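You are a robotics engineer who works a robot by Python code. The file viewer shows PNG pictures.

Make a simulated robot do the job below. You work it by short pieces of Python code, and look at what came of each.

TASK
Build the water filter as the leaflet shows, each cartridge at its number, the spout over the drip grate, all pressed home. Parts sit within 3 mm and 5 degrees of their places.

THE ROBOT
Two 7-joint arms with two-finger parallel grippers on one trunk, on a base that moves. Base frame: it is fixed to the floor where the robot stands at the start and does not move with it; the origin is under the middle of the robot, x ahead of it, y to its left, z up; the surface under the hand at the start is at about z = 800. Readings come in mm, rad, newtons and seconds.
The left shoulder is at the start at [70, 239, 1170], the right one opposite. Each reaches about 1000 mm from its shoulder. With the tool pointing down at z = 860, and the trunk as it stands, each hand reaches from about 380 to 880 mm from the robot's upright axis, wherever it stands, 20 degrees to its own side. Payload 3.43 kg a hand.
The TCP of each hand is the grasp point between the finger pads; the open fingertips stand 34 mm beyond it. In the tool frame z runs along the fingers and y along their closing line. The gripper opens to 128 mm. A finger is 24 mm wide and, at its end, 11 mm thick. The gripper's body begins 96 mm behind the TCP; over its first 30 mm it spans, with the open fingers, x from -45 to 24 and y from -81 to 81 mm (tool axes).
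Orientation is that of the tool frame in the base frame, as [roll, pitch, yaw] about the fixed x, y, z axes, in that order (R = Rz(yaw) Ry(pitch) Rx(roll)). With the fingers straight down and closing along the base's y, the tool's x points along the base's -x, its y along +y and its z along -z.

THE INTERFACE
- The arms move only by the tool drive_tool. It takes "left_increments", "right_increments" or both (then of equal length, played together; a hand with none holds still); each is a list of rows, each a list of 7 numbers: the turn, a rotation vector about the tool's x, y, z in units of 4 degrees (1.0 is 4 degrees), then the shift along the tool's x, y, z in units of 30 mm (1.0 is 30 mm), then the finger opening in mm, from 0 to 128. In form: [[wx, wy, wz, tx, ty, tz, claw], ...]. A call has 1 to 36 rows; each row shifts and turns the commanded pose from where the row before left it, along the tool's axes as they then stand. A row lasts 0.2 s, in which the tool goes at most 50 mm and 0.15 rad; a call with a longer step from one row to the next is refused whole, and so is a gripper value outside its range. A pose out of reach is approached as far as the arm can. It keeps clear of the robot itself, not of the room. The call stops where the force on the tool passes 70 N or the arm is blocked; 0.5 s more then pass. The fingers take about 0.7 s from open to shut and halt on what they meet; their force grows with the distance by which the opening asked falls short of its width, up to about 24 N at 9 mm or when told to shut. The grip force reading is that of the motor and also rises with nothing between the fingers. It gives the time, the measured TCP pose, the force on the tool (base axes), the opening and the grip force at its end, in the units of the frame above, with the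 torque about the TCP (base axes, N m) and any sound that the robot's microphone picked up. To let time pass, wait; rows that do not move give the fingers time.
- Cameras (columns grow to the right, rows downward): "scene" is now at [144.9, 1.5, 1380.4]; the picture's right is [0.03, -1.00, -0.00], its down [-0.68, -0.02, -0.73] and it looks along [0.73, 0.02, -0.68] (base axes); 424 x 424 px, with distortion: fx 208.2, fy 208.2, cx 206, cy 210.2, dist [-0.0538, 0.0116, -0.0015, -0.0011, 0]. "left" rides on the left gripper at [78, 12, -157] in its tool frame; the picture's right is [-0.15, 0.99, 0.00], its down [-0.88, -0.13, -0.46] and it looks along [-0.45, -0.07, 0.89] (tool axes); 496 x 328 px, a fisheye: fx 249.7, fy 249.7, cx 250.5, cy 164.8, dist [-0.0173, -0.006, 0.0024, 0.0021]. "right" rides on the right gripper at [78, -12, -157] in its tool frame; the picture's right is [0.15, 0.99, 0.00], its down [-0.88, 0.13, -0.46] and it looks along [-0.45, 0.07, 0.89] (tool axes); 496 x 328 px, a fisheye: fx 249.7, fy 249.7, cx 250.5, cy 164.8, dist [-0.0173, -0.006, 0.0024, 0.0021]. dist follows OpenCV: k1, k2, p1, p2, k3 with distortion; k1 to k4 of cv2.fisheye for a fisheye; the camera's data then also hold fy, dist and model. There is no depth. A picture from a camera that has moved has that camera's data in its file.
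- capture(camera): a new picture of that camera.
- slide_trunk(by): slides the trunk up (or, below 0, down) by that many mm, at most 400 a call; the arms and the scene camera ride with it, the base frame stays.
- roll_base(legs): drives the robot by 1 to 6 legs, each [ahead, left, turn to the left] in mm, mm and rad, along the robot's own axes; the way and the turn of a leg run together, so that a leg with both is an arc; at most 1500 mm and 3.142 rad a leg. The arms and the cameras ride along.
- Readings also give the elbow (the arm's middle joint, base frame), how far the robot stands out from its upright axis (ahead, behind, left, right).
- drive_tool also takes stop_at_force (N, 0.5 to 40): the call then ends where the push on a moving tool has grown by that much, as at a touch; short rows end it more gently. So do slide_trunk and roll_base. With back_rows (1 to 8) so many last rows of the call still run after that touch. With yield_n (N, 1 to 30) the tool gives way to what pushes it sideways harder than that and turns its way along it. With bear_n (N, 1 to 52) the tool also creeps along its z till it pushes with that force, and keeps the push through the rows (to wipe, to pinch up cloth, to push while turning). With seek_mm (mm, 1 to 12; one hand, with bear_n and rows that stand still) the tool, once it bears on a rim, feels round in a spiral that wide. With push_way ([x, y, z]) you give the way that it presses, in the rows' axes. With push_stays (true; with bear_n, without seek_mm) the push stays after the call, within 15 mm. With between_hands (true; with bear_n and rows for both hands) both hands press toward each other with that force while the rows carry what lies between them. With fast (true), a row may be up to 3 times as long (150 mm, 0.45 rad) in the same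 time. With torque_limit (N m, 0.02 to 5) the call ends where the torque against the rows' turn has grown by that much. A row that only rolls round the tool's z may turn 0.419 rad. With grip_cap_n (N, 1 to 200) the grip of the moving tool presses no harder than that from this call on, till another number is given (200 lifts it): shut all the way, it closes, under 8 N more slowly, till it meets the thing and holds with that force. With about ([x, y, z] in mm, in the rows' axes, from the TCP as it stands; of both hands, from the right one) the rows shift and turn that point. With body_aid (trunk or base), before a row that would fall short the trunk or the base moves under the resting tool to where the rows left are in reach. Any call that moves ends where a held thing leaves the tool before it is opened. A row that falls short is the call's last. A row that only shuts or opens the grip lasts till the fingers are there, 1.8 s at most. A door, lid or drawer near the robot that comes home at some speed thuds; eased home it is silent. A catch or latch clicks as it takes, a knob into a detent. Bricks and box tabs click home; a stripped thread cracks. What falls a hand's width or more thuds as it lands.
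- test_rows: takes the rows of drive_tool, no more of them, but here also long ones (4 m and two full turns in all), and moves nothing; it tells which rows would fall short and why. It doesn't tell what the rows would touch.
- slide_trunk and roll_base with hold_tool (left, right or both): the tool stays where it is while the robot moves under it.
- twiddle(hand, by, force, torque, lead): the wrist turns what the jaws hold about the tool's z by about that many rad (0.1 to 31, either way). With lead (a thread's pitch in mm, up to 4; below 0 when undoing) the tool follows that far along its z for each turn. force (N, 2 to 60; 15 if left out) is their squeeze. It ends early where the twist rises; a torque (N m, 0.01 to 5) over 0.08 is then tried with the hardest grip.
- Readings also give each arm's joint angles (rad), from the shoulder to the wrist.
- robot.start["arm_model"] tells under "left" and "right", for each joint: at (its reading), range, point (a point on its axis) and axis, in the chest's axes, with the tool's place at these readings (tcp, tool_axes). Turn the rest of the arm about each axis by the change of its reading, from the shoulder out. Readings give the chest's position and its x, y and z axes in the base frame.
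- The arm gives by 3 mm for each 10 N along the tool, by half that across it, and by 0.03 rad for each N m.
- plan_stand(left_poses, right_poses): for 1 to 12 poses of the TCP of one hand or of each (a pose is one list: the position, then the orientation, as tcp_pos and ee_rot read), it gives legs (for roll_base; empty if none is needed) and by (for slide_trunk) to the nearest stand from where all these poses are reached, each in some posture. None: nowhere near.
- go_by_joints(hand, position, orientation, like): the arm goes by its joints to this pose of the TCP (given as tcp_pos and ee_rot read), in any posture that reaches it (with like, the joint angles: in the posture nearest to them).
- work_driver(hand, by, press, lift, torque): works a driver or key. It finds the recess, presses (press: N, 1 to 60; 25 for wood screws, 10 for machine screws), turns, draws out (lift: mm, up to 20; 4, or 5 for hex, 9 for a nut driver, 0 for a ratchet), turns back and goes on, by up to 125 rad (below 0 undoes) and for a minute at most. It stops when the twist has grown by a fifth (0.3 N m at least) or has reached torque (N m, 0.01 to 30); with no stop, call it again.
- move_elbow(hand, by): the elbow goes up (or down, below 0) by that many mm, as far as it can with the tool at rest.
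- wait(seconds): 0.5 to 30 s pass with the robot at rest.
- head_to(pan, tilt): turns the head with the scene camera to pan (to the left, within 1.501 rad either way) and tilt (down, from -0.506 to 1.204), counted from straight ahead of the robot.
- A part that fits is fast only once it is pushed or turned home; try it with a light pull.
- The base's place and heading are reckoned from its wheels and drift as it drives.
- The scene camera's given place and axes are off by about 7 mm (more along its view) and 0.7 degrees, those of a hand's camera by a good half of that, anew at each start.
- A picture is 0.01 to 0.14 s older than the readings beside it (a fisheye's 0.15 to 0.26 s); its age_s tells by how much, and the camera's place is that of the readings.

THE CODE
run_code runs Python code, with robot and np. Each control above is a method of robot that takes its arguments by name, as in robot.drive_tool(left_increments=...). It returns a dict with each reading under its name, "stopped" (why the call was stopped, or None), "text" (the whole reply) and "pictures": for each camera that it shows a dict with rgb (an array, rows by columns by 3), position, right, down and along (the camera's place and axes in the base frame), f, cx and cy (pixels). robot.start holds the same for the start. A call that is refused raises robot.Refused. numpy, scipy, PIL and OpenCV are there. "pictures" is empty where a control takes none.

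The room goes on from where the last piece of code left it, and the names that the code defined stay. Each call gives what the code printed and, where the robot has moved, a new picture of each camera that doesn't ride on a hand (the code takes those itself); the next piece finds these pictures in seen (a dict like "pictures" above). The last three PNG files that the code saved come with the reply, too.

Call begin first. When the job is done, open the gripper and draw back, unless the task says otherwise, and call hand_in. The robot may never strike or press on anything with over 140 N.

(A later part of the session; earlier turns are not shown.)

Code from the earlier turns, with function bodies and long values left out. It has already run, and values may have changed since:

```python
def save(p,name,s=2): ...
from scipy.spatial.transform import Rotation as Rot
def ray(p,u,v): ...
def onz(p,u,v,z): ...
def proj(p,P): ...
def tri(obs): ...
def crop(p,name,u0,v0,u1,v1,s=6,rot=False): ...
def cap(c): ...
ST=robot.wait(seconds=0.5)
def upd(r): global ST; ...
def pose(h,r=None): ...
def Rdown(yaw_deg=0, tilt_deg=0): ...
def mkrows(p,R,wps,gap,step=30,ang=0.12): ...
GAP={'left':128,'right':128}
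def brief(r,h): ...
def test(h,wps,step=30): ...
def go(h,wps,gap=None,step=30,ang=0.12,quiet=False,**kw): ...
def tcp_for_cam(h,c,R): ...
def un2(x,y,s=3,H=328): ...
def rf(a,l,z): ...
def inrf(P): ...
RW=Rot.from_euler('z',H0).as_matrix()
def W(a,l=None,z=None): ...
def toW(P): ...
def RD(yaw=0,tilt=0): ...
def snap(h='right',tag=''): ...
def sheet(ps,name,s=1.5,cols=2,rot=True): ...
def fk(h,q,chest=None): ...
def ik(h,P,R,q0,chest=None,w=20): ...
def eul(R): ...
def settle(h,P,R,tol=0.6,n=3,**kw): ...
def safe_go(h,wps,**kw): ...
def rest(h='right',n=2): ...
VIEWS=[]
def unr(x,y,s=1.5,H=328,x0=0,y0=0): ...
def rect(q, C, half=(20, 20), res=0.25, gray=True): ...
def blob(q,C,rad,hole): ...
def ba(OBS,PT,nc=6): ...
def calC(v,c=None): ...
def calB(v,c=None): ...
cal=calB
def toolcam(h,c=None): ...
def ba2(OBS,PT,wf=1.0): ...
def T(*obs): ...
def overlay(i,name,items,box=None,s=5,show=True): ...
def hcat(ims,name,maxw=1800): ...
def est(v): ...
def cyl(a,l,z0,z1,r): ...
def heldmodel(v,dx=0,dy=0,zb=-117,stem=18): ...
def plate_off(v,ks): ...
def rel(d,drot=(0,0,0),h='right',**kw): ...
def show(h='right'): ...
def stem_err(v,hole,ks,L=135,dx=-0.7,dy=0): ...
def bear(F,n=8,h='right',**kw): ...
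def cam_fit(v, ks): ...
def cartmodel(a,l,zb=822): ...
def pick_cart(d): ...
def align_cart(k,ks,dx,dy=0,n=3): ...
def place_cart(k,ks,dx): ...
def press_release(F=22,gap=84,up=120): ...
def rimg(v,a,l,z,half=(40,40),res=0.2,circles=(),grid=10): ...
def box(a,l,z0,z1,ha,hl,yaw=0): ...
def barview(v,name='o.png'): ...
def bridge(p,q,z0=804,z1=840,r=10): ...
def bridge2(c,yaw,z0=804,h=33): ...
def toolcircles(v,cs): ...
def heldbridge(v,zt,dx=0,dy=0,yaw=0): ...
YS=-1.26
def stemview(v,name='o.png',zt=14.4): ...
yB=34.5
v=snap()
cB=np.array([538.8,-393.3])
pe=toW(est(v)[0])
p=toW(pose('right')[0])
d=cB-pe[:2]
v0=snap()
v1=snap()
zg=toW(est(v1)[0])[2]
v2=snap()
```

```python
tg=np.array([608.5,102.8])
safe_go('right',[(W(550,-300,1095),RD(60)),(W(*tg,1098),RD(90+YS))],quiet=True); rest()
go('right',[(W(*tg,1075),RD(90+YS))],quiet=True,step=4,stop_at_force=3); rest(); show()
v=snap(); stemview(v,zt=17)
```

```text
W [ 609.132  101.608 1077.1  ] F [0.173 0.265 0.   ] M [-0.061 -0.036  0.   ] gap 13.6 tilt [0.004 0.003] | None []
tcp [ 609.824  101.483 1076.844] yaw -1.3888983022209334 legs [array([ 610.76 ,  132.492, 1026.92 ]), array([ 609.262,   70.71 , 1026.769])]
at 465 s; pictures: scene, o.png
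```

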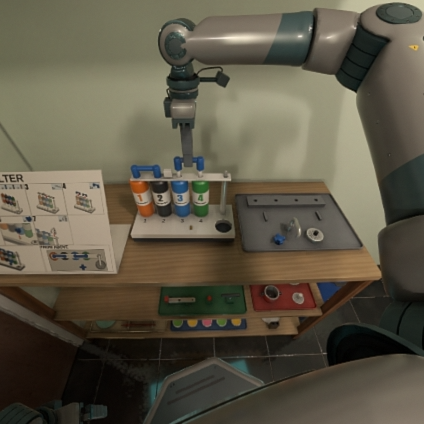

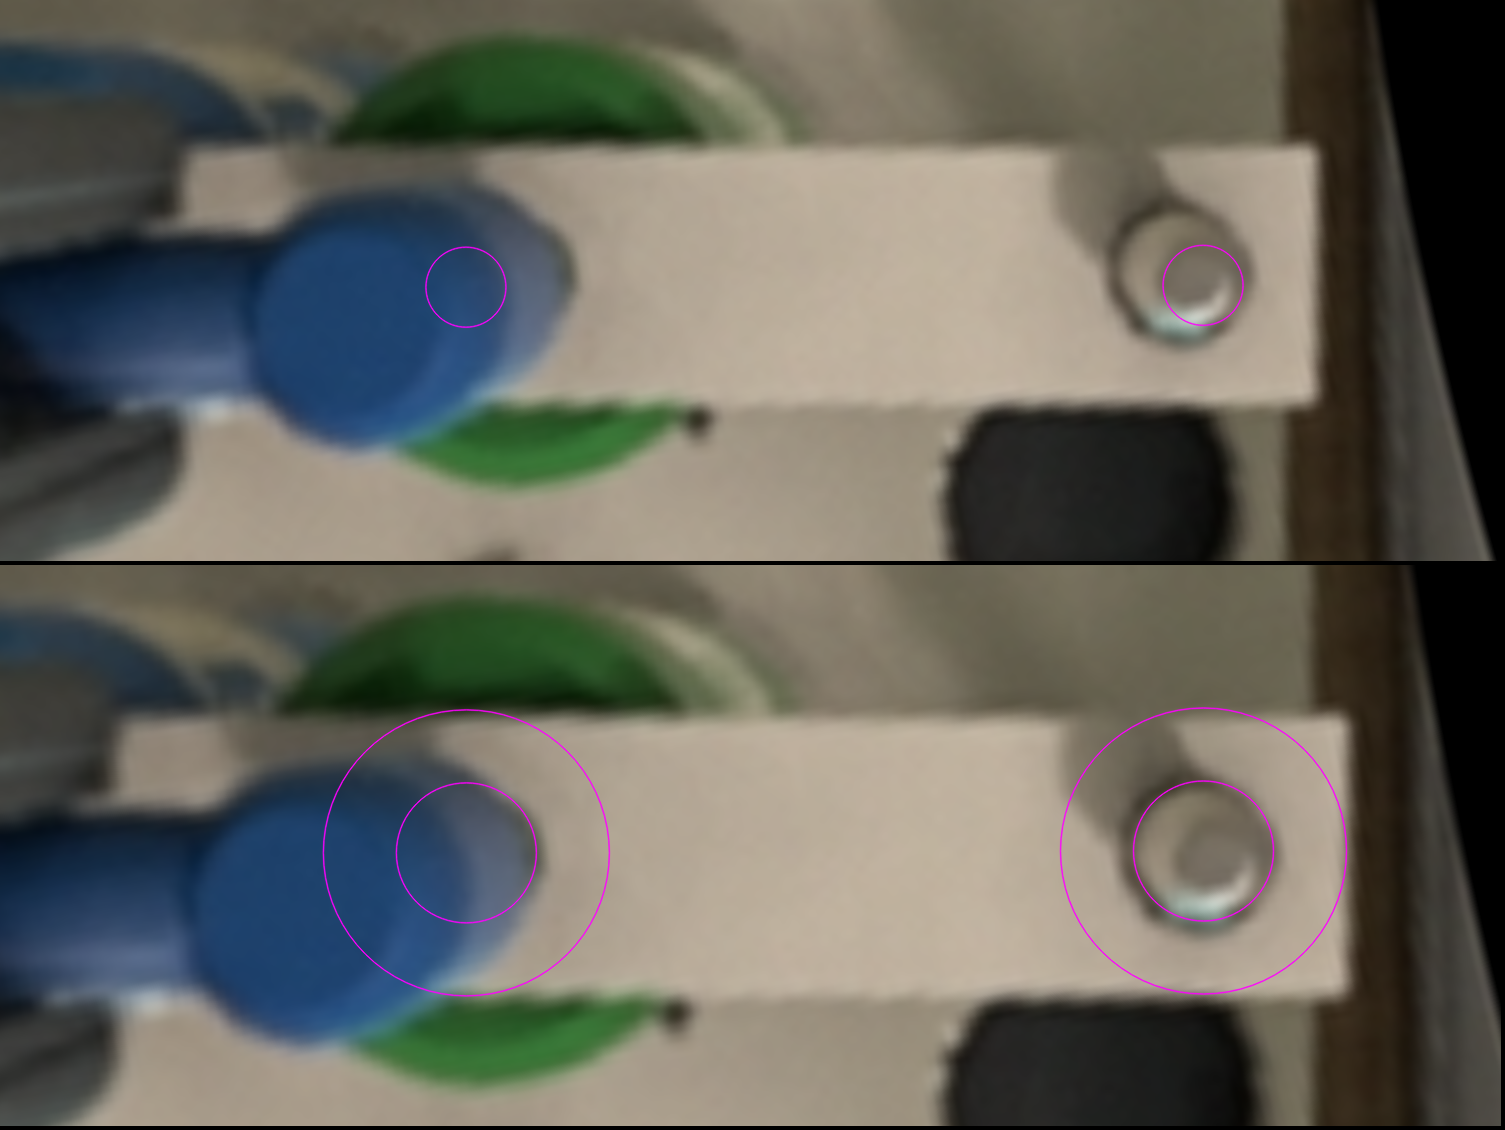

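```python
rel([-1.3,1.2,-3],(0,0,0.002),step=2,stop_at_force=3); rest(); show()
r=rel([0,0,-26],step=1.0,stop_at_force=4); show()
v=snap(); stemview(v,zt=17)
```

```text
W [ 609.229  101.582 1073.4  ] F [-0.438 -0.092 -0.9  ] M [0.012 0.007 0.03 ] gap 13.6 tilt [0.003 0.001] | None []
right t 472.2 pos [ 552.5  124.3 1050.3] rot [-3.139  0.001 -1.34 ] F [0.5, 0.0, 0.1] M [0.02, -0.03, -0.01] gap 13.6 gf 24.2 elb [553.9, -215.5, 1306.1] stop stopped in row 26 (right hand): the force on the tool changed by as much as was asked; the commanded pose now lies on the row's line, as far along as the tool got
    ["right joints allow a turn about the tool's z of: [3.491, -2.793]", 'heard: snap', "stopped in row 26 (right hand): the force on the tool changed by as much as was asked; the commanded pose now lies on the row's line, as far along as the tool got"]
W [ 608.741  101.297 1050.3  ] F [ 0.484 -0.127  0.1  ] M [ 0.012 -0.034 -0.01 ] gap 13.6 tilt [0.003 0.001] | stopped in row 26 (right hand): the force on the tool changed by as much as was asked; the commanded pose now lies on the row's line, as far along as the tool got ['heard: snap']
tcp [ 609.115  101.728 1050.345] yaw -1.4541926451352052 legs [array([ 610.066,  132.689, 1000.392]), array([ 608.497,   70.909, 1000.299])]
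at 472 s; pictures: scene, o.png
```

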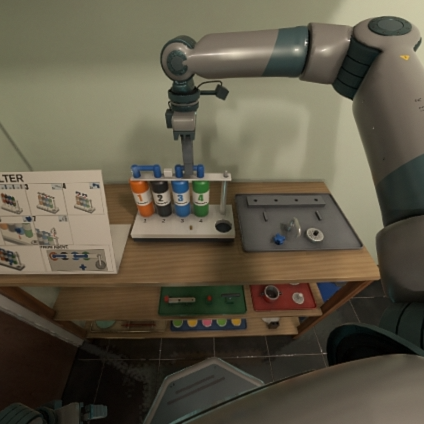

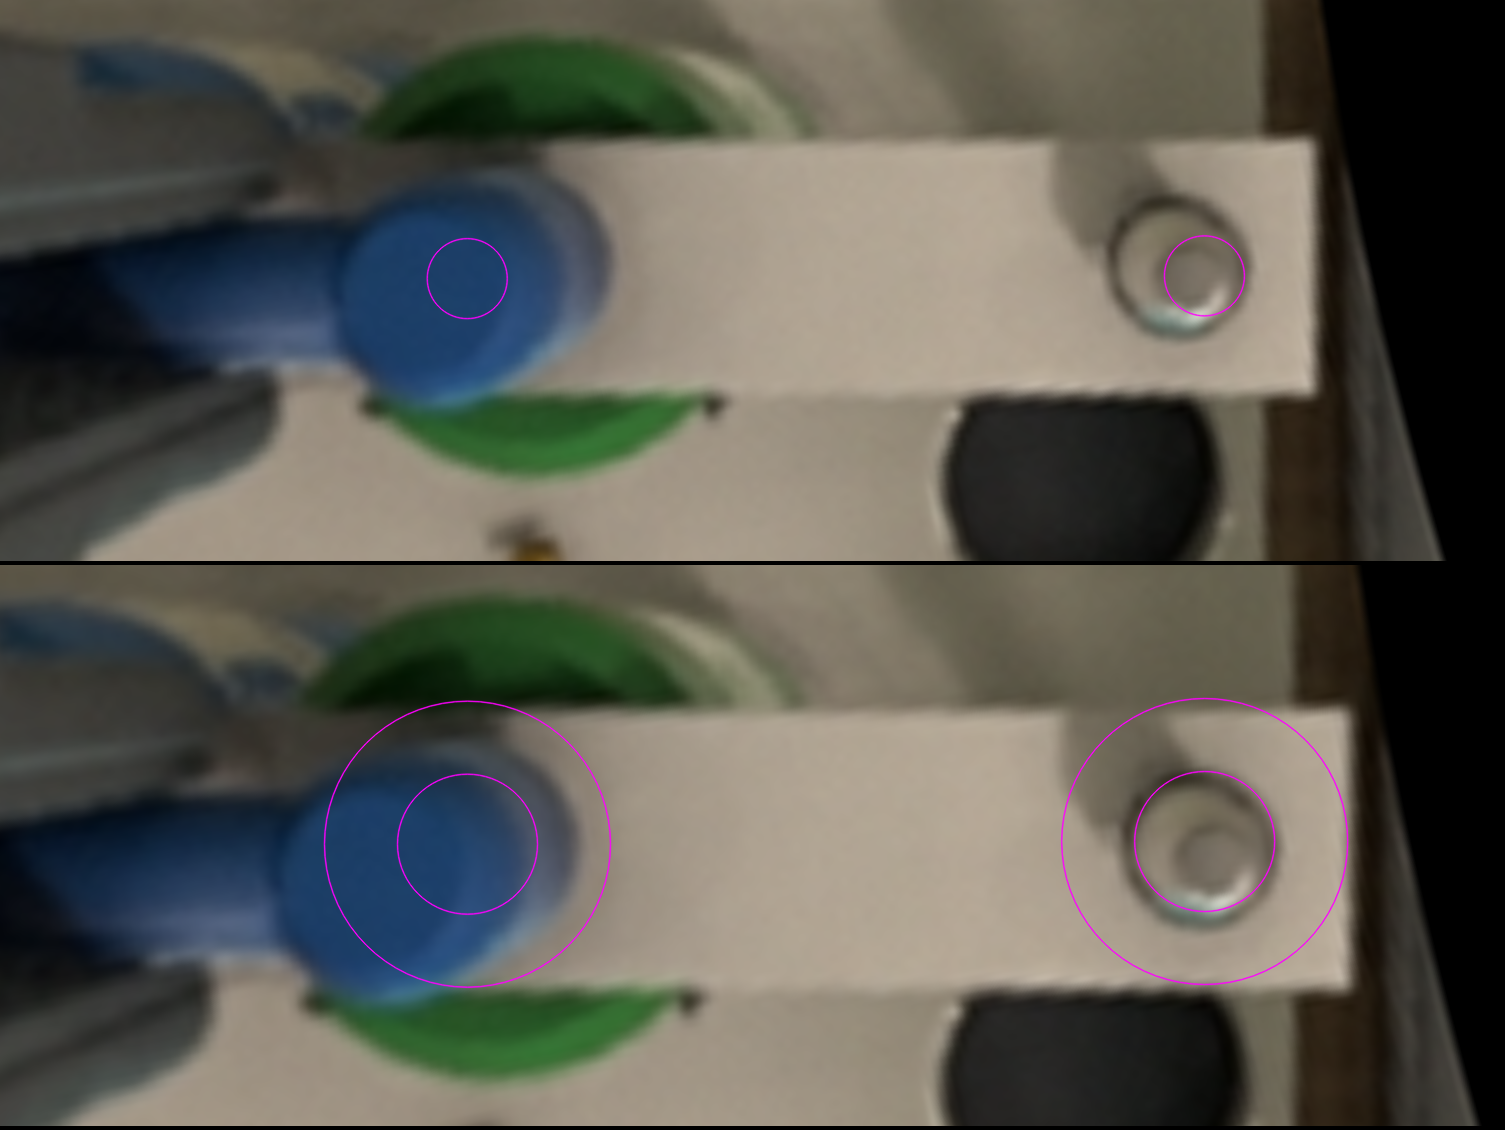

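```python
r=bear(16,n=7); r=bear(2,n=5)
GAP['right']=34; rest(n=3); show()
rel([0,0,50],step=8,stop_at_force=5); show()
def un61(x,y): return (399.5-x/5,199.5-y/5)
def T2(obs,extra):
    X,e=tri([(cal(VIEWS[i]),*unr(x%744,y%492)) for i,x,y in obs]+[(cal(VIEWS[61]),*un61(*extra))]); return toW(X).round(1),np.abs(e).max().round(1)
G=T2([(55,491,426),(56,1058,409),(57,277,853)],(434,452)); print(G)
K=T2([(55,318,427),(56,910,388),(57,296,709),(58,1032,824)],(548,190)); print(K)
g=G[0]; k=K[0]
hcat([overlay(i,None,cyl(g[0],g[1],804,823,26)+cyl(g[0],g[1],823,g[2],6.5),s=5) for i in [55,56,57,60,61]],'o.png')
def knobm(a,l,z0,yaw=0,h=25):
    return cyl(a,l,z0,z0+h,10)+box(a,l,z0+h-10,z0+h-2,19,5,yaw)[1:]+box(a,l,z0+h-10,z0+h-2,5,19,yaw)[1:]
hcat([overlay(i,None,knobm(k[0],k[1],804),s=8) for i in [55,56,57,58,59,60,61]],'o2.png')
```

```text
W [ 607.219  101.8   1049.8  ] F [ 1.252  1.222 15.8  ] M [-0.02  -0.077 -0.03 ] gap 13.6 tilt [0.01  0.004] | None []
W [ 607.626  101.383 1049.8  ] F [2.035 1.843 1.5  ] M [ 0.052 -0.117 -0.02 ] gap 13.6 tilt [0.005 0.003] | None []
W [ 608.884   99.088 1049.6  ] F [ 0.509 -0.03  -0.9  ] M [-0.01   0.003 -0.01 ] gap 33.7 tilt [0.005 0.001] | None []
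W [ 607.305  100.95  1099.4  ] F [-0.58   0.153  0.4  ] M [ 0.017  0.026 -0.02 ] gap 33.7 tilt [0.005 0.001] | None []
(array([ 521.9, -308.4,  836.7]), np.float64(1.4))
(array([ 507.7, -184.8,  831.7]), np.float64(1.1))
at 478 s; pictures: scene, o.png, o2.png
```

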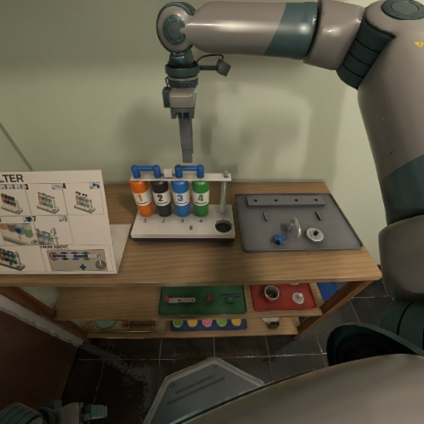

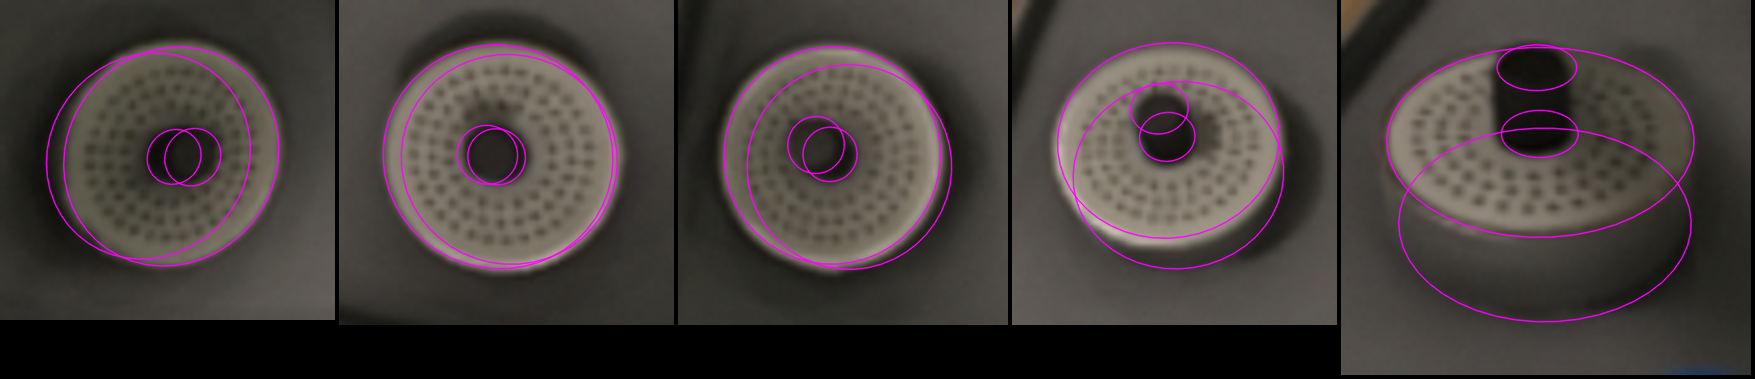

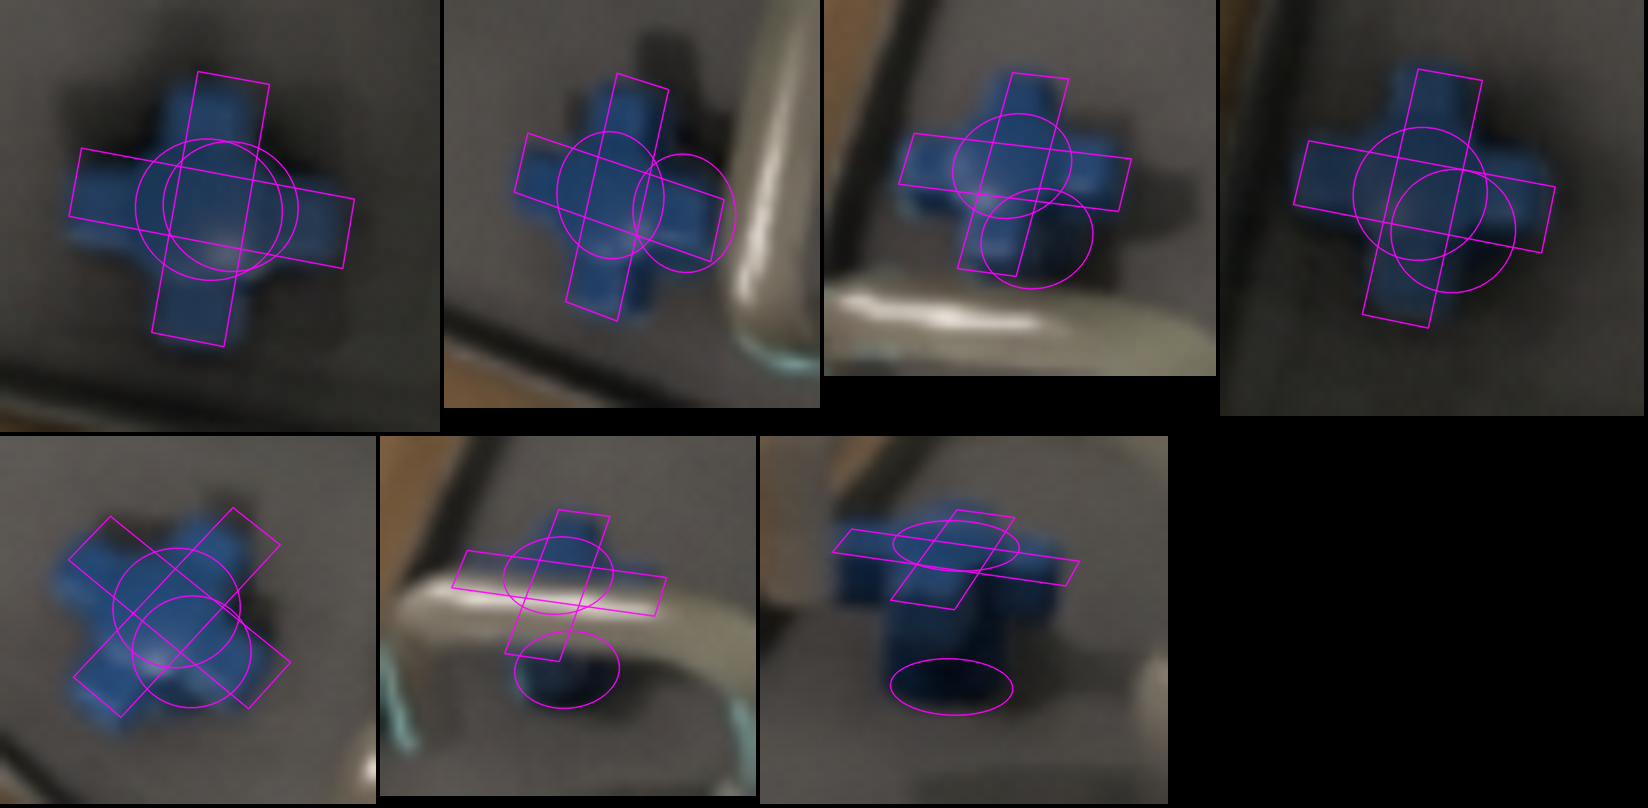

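```python
RT=RD(0,10); zT=RT[:,2]@RW
def tcp_at(P,d,R=None): return W(P)-d*(RT if R is None else R)[:,2]
cG=np.array([521.7,-308.6])
safe_go('right',[(W(560,-100,1098),RD(45)),(W(520,-300,1000),RT)],gap=34,quiet=True); rest()
go('right',[(tcp_at([*cG,865],28),RT)],quiet=True,step=15); rest(); show()
v=snap(); p,R=est(v); print(toW(p+28*R[:,2]),ST['right_joint angles'])
def gratem(a,l,z0=804): return cyl(a,l,z0,z0+19,26.3)+cyl(a,l,z0+19,z0+33,6.5)
overlay(v,'o.png',gratem(*cG),s=8)
```

```text
W [ 518.549 -309.159  889.9  ] F [-0.016  0.728 -0.4  ] M [ 0.017 -0.015 -0.01 ] gap 33.7 tilt [0.173 0.001] | None []
[ 524.179 -309.122  862.144] [1.976, 1.646, -2.084, 2.283, 1.33, -1.41, 0.991]
at 485 s; pictures: scene, o.png
```

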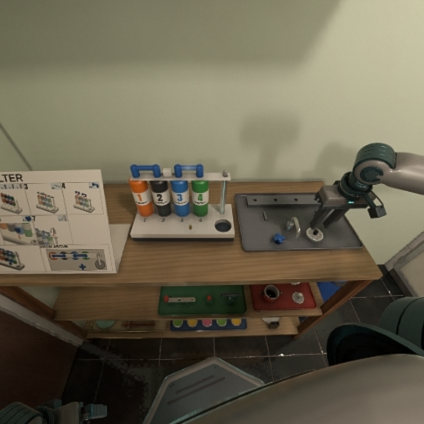

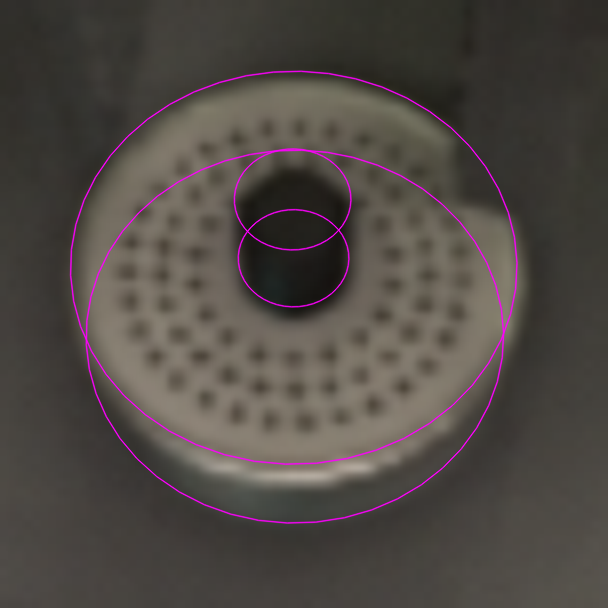

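```python
cG=np.array([520.6,-308.9]); g=toW(p+28*R[:,2]); d=cG-g[:2]
GAP['right']=26
rel([d[0],d[1],-20],step=5,stop_at_force=3); rest(); show()
rel([0,0,-18],step=1.2,stop_at_force=2.5); show()
zt=toW(pose('right')[0])[2]
if 854<zt<863:
    rel([0,0,0.7]); GAP['right']=0; rest(n=4); show(); v1=snap()
    rel([0,0,40],step=5,stop_at_force=8); rest(); show(); v2=snap()
    p,R=est(v1); g=toW(p+28*R[:,2]); print(g)
    GH=[R.T@(W(*cG,823)-p),R.T@np.array([0,0,1.])]   # grate top centre and axis in tool frame
    def heldround(v,H,circs):
        p,R=est(v); c,ax=H; e1=np.cross(ax,[0,1,0]); e1/=np.linalg.norm(e1); e2=np.cross(ax,e1); th=np.linspace(0,2*np.pi,49)[:,None]
        return [('p',toW(p+(c+ax*h+r*(np.cos(th)*e1+np.sin(th)*e2))@R.T)) for h,r in circs]
    GC=[(0,26.3),(-19,26.3),(0,6.5),(14,6.5)]
    print(GH)
    hcat([overlay(v,None,heldround(v,GH,GC),s=8) for v in (v1,v2)],'o.png')
```

```text
W [ 513.851 -310.509  871.2  ] F [-0.325 -0.845  0.1  ] M [-0.017  0.015  0.03 ] gap 25.7 tilt [0.172 0.001] | None []
right t 490.6 pos [ 565.7 -298.3  856.7] rot [ 3.141  0.173 -2.884] F [-0.2, 1.5, 1.1] M [0.03, 0.01, 0.03] gap 25.6 gf 0.0 elb [386.7, -613.2, 1147.4] stop stopped in row 13 (right hand): the force on the tool changed by as much as was asked; the commanded pose now lies on the row's line, as far along as the tool got
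    ["right joints allow a turn about the tool's z of: [1.92, -4.014]", "stopped in row 13 (right hand): the force on the tool changed by as much as was asked; the commanded pose now lies on the row's line, as far along as the tool got"]
W [ 514.091 -310.779  856.7  ] F [0.188 1.502 1.1  ] M [0.032 0.002 0.03 ] gap 25.6 tilt [0.172 0.001] | stopped in row 13 (right hand): the force on the tool changed by as much as was asked; the commanded pose now lies on the row's line, as far along as the tool got []
W [ 514.686 -311.659  860.   ] F [-0.458  0.224  0.4  ] M [ 0.017 -0.015  0.   ] gap 12.8 tilt [0.17  0.003] | None []
W [ 514.045 -310.56   898.4  ] F [ 0.489  0.285 -0.5  ] M [-0.01   0.003  0.02 ] gap 12.8 tilt [0.17  0.003] | None []
[ 519.955 -311.327  832.109]
[array([ 0.912,  2.4  , 37.094]), array([-0.17 ,  0.003, -0.985])]
at 495 s; pictures: scene, o.png
```

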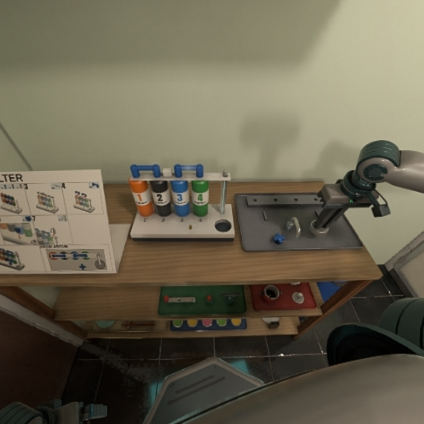

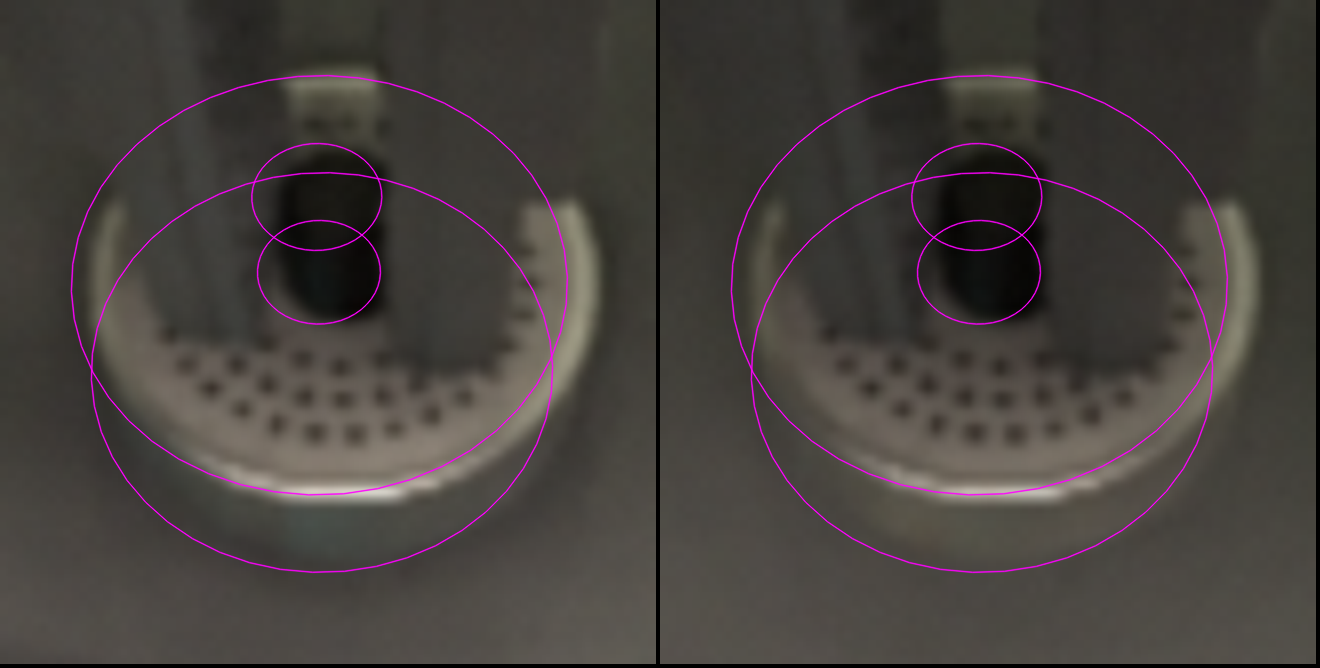

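```python
GH[0]=np.array([0.3,-0.2,38.6]); GC=[(0,26.8),(-17.5,26.8),(0,6.5),(14,6.5)]
def Rfor(H,R):
    # turn R a little so that the held axis is upright
    ax=R@H[1]; c=np.cross(ax,[0,0,1.]); return Rot.from_rotvec(c).as_matrix()@R
RG=Rfor(GH,RT)
def tcp_for(H,R,P): return W(P)-R@H[0]
WELL=np.array([548.5,-2.5])
safe_go('right',[(W(505,-310,975),RG),(W(505,-10,975),RG),(tcp_for(GH,RG,[*WELL,925]),RG)],quiet=True); rest()
v1=snap()
go('right',[(tcp_for(GH,RG,[*WELL,872]),RG)],quiet=True,step=6,stop_at_force=3); rest(); show()
v=snap(); p,R=est(v); print(toW(p+R@GH[0]),(R@GH[1])@RW)
hcat([overlay(u,None,heldround(u,GH,GC[:2])+[('c',*WELL,845,27.5),('c',607,-3.6,845,10)]+box(569,112,845,845,57,147,np.radians(-1.26))[:1],box=(185,70,335,200),s=6) for u in (v1,v)],'o.png',maxw=1900)
```

```text
W [544.978  -3.229 908.2  ] F [ 0.02  -0.316 -0.1  ] M [-0.017 -0.026  0.02 ] gap 12.8 tilt [0.17  0.001] | None []
[551.581  -3.261 869.561] [-0.     0.002  1.   ]
at 503 s; pictures: scene, o.png
```

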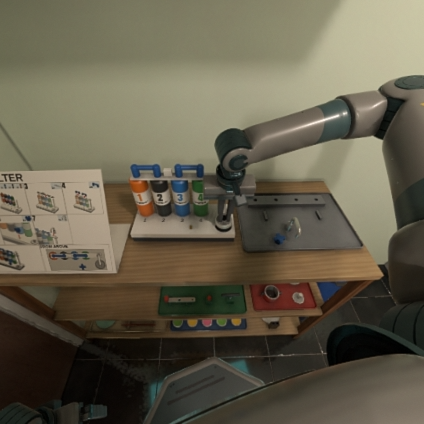

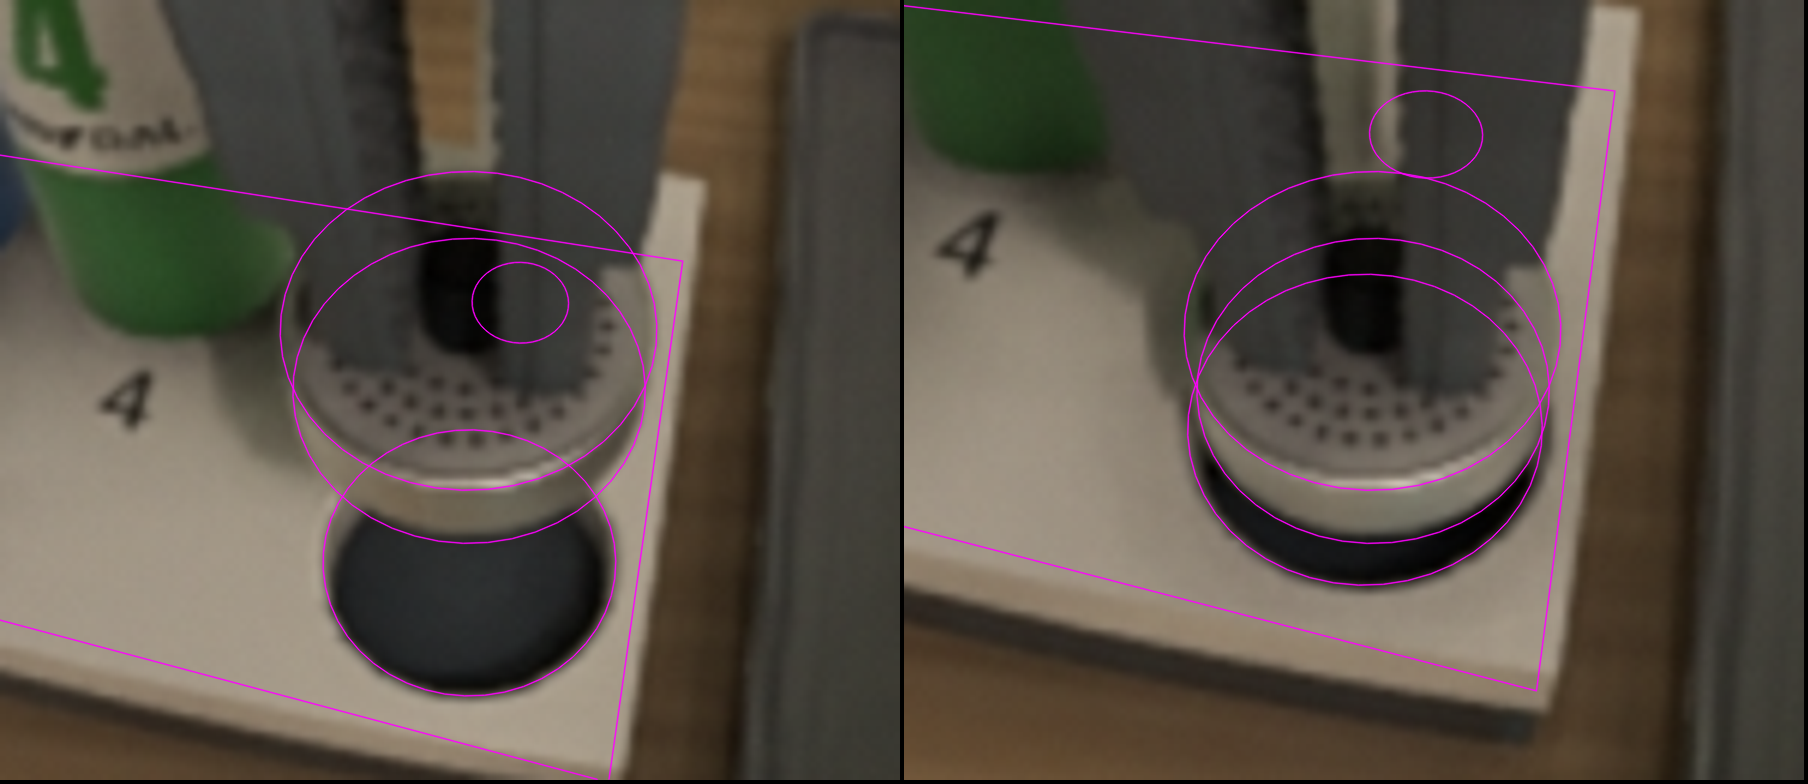

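```python
rel([-2.8,0.5,-2],step=2,stop_at_force=3); rest(); v=snap(); p,R=est(v); g=toW(p+R@GH[0]); print(g)
e=WELL-g[:2]
rel([e[0]*0.6,e[1]*0.6,-2],step=2,stop_at_force=3)
r=rel([0,0,-28],step=1.0,stop_at_force=4); show()
v=snap(); p,R=est(v); print(toW(p+R@GH[0]),(R@GH[1])@RW)
overlay(v,'o.png',heldround(v,GH,GC[:1])+[('c',*WELL,845,27.5)],box=(185,70,335,200),s=6)
```

```text
[547.621  -0.794 868.619]
right t 509.2 pos [512.6   6.4 889.1] rot [ 3.136  0.175 -2.884] F [0.7, 2.0, -1.8] M [0.12, -0.05, -0.01] gap 12.8 gf 24.2 elb [569.9, -319.8, 1217.6] stop stopped in row 17 (right hand): the force on the tool changed by as much as was asked; the commanded pose now lies on the row's line, as far along as the tool got
    ["right joints allow a turn about the tool's z of: [1.222, -4.712]", "stopped in row 17 (right hand): the force on the tool changed by as much as was asked; the commanded pose now lies on the row's line, as far along as the tool got"]
W [540.183  -2.589 889.1  ] F [ 1.185  1.756 -1.8  ] M [ 0.103 -0.079 -0.01 ] gap 12.8 tilt [0.174 0.006] | stopped in row 17 (right hand): the force on the tool changed by as much as was asked; the commanded pose now lies on the row's line, as far along as the tool got []
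[547.614  -2.588 851.423] [-0.005 -0.003  1.   ]
at 509 s; pictures: scene, o.png
```

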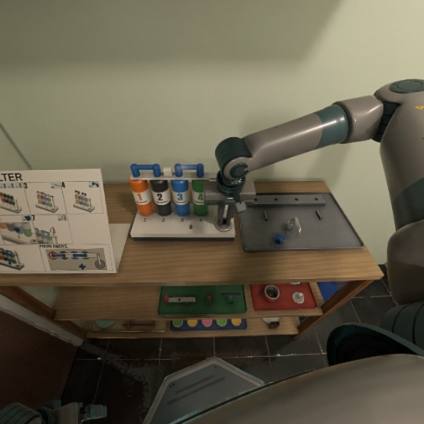

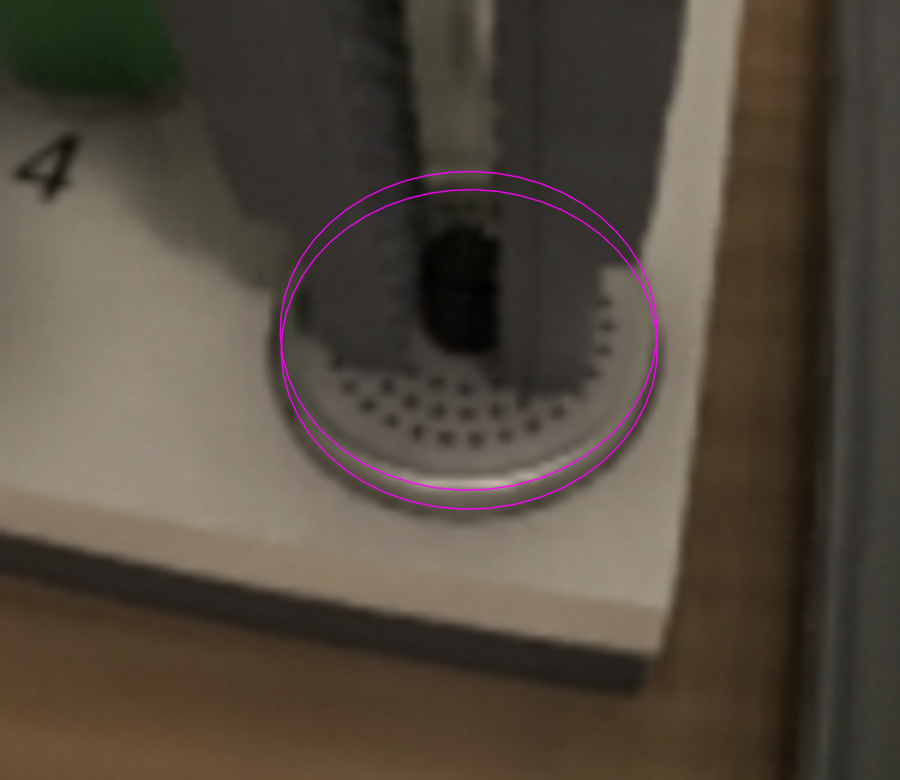

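```python
def down(): return [float(x) for x in pose('right')[1].T@np.array([0,0,-1.])]
r=bear(12,n=8,push_way=down())
v=snap(); p,R=est(v); print(toW(p+R@GH[0]))
if 'snap' not in r['text']:
    r=bear(20,n=8,push_way=down())
    v=snap(); p,R=est(v); print(toW(p+R@GH[0]))
overlay(v,'o.png',heldround(v,GH,GC[:1])+[('c',*WELL,845,27.5)],box=(185,70,335,200),s=6)
```

```text
W [541.196  -3.062 882.   ] F [ 1.751  0.367 11.9  ] M [-0.031 -0.116  0.02 ] gap 12.8 tilt [0.182 0.004] | None []
[548.851  -3.228 843.11 ]
W [541.486  -1.174 881.3  ] F [ 1.538 -1.231 18.4  ] M [-0.053 -0.162 -0.01 ] gap 12.8 tilt [0.183 0.002] | None []
[548.91   -2.469 843.057]
at 513 s; pictures: scene, o.png
```

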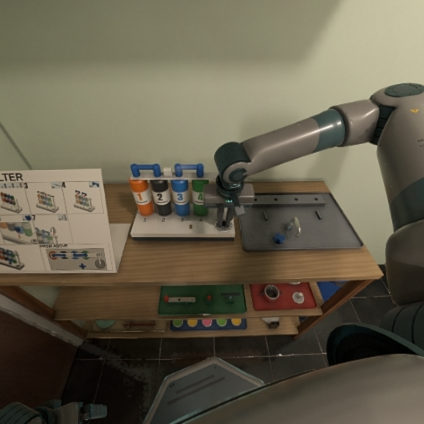

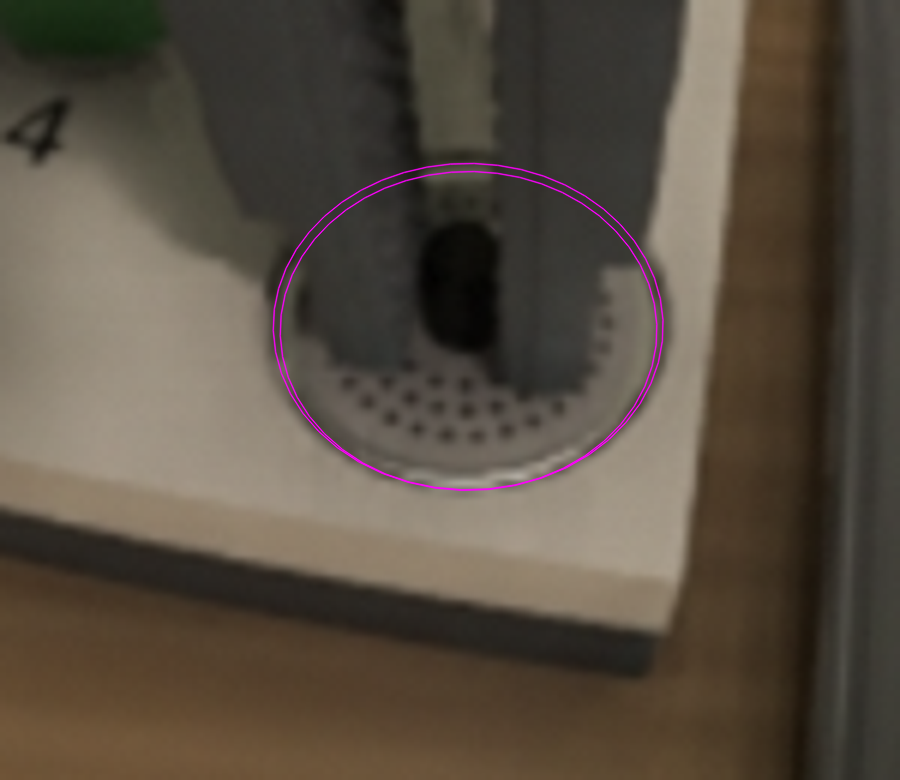

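```python
r=bear(30,n=7,push_way=down())
r=bear(2,n=6,push_way=down())
GAP['right']=30; rest(n=3); show()
rel([-10,0,60],step=8,stop_at_force=5); show()
GAP['right']=100
safe_go('right',[(W(505,20,950),RD(0,12))],quiet=True); rest(n=3); va=snap()
safe_go('right',[(W(520,95,915),RD(0,12))],quiet=True); rest(n=3); vb=snap()
crop(va,'a.png',120,20,400,200,5,rot=True); crop(vb,'b.png',120,20,400,200,5,rot=True); print(len(VIEWS))
```

```text
W [541.389  -1.148 881.2  ] F [ 0.49  -3.644 30.1  ] M [-0.173 -0.068 -0.01 ] gap 12.8 tilt [0.186 0.002] | None []
W [541.822  -1.469 881.4  ] F [1.46  2.408 1.5  ] M [ 0.036 -0.061 -0.01 ] gap 12.8 tilt [0.176 0.004] | None []
W [541.359  -1.657 881.3  ] F [0.687 0.647 4.   ] M [-0.026  0.017  0.05 ] gap 29.7 tilt [0.176 0.004] | None []
W [529.983  -3.631 938.8  ] F [ 0.143 -0.244  0.8  ] M [-0.024 -0.014  0.02 ] gap 29.5 tilt [0.176 0.004] | None []
95
at 523 s; pictures: scene, a.png, b.png
```

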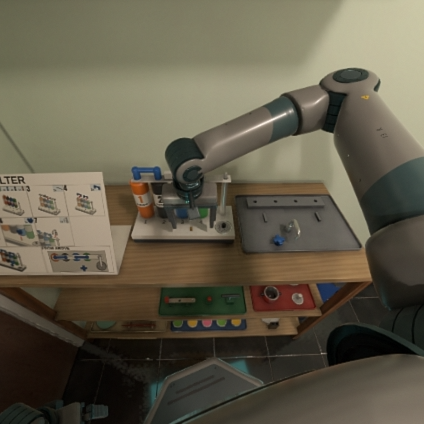

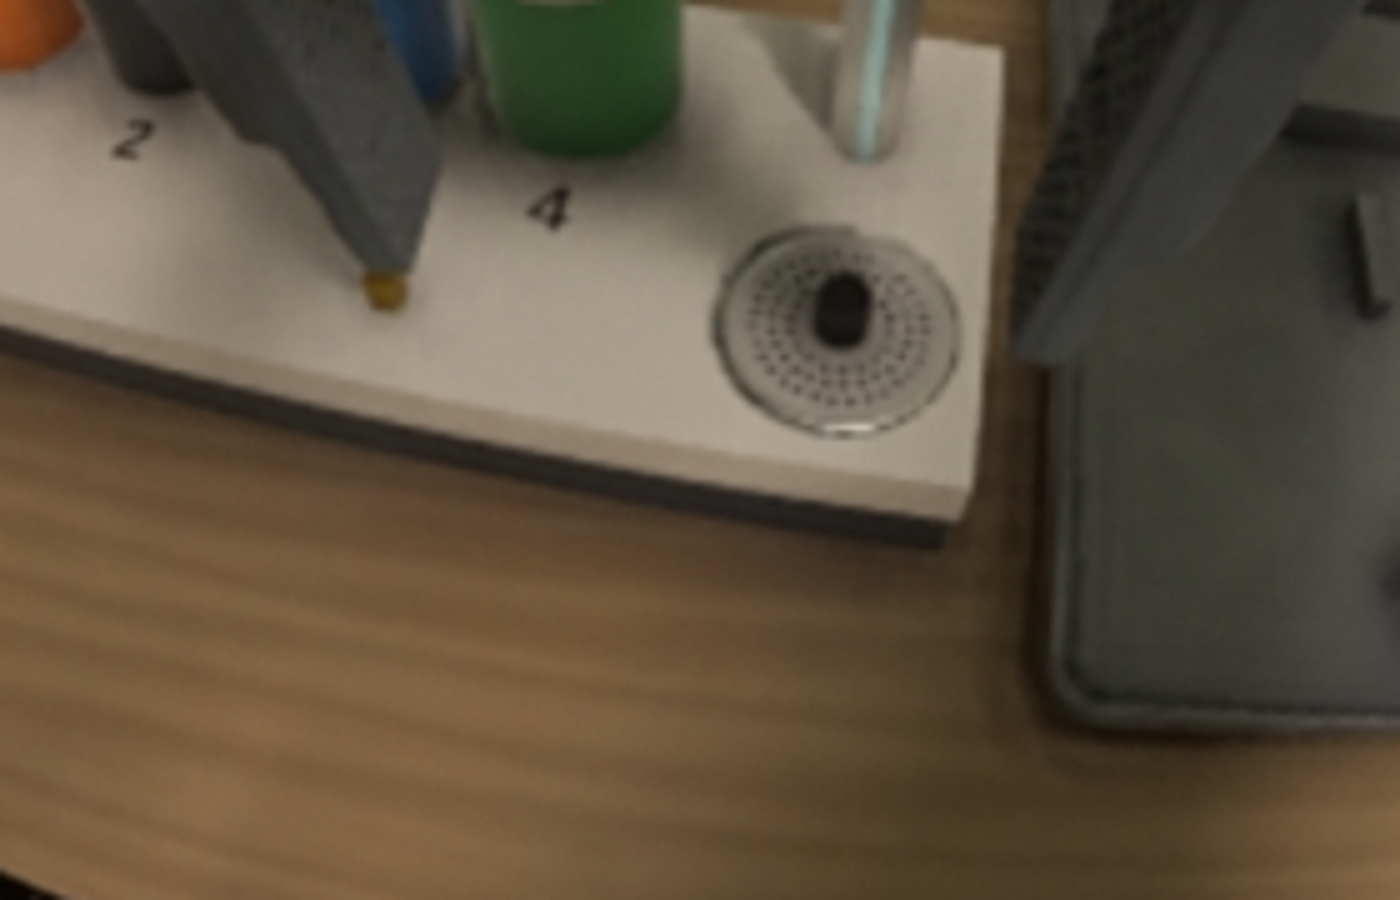

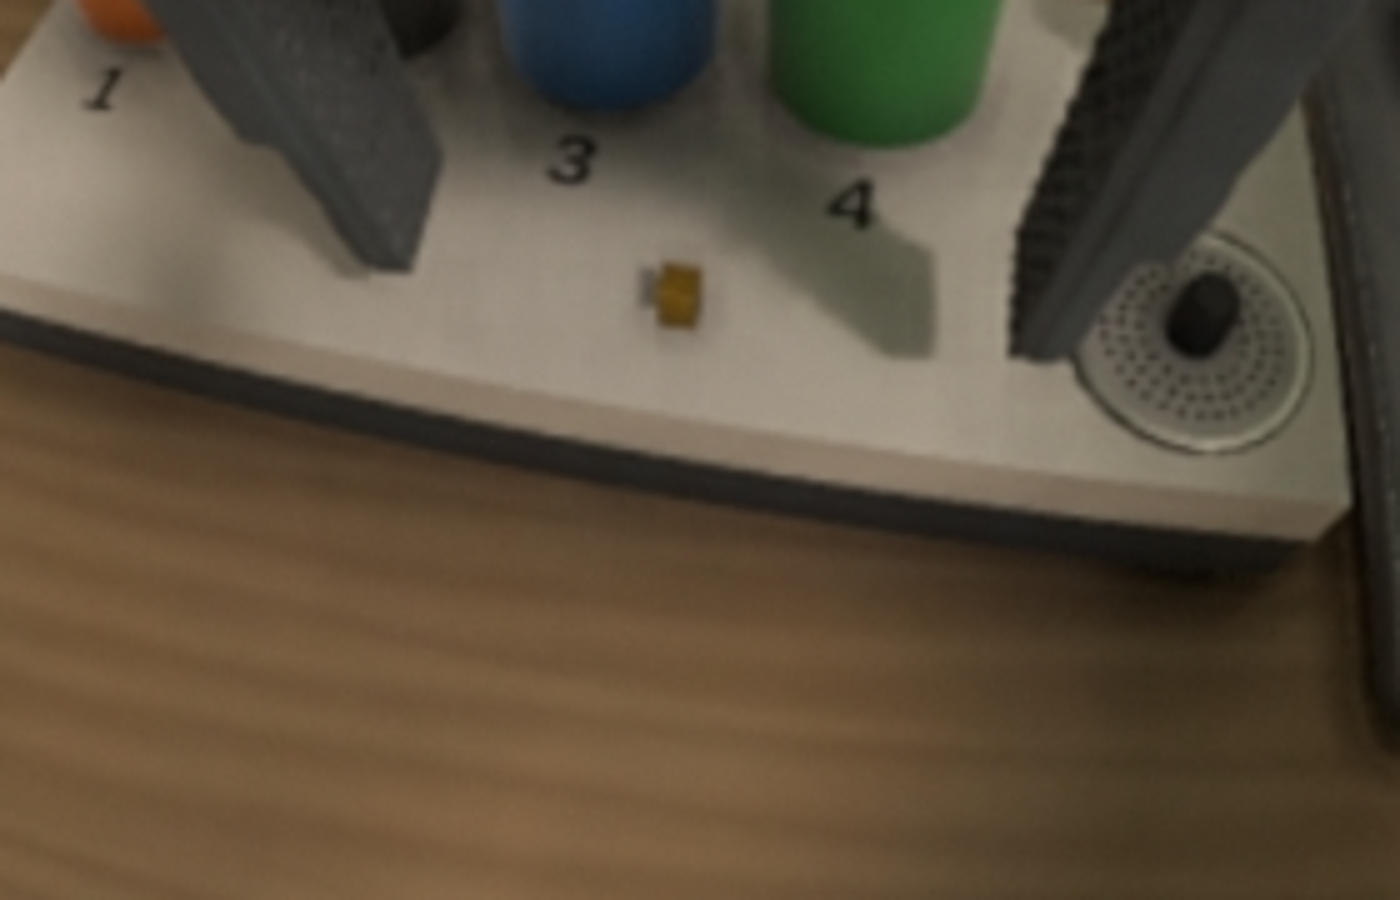

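```python
X,e=tri([(cal(vb),399.5-682/5,199.5-279/5)]+[(cal(VIEWS[i]),*unr(x%744,y%492)) for i,x,y in [(8,409,431),(9,1171,397),(10,311,952),(11,968,889),(3,986,856)]]); print(toW(X),e)
sp=toW(X)
hcat([overlay(i,None,box(sp[0],sp[1],845,sp[2],4,4,np.radians(-1.26)),s=12) for i in [8,9,10,11,3,6,93,94]],'o.png')
```

```text
[538.387 102.899 855.563] [array([0.68 , 0.755]), array([ 0.557, -0.011]), array([-0.361, -0.962]), array([ 0.026, -0.152]), array([ 0.049, -0.445]), array([-0.023, -0.319])]
at 523 s; pictures: o.png
```

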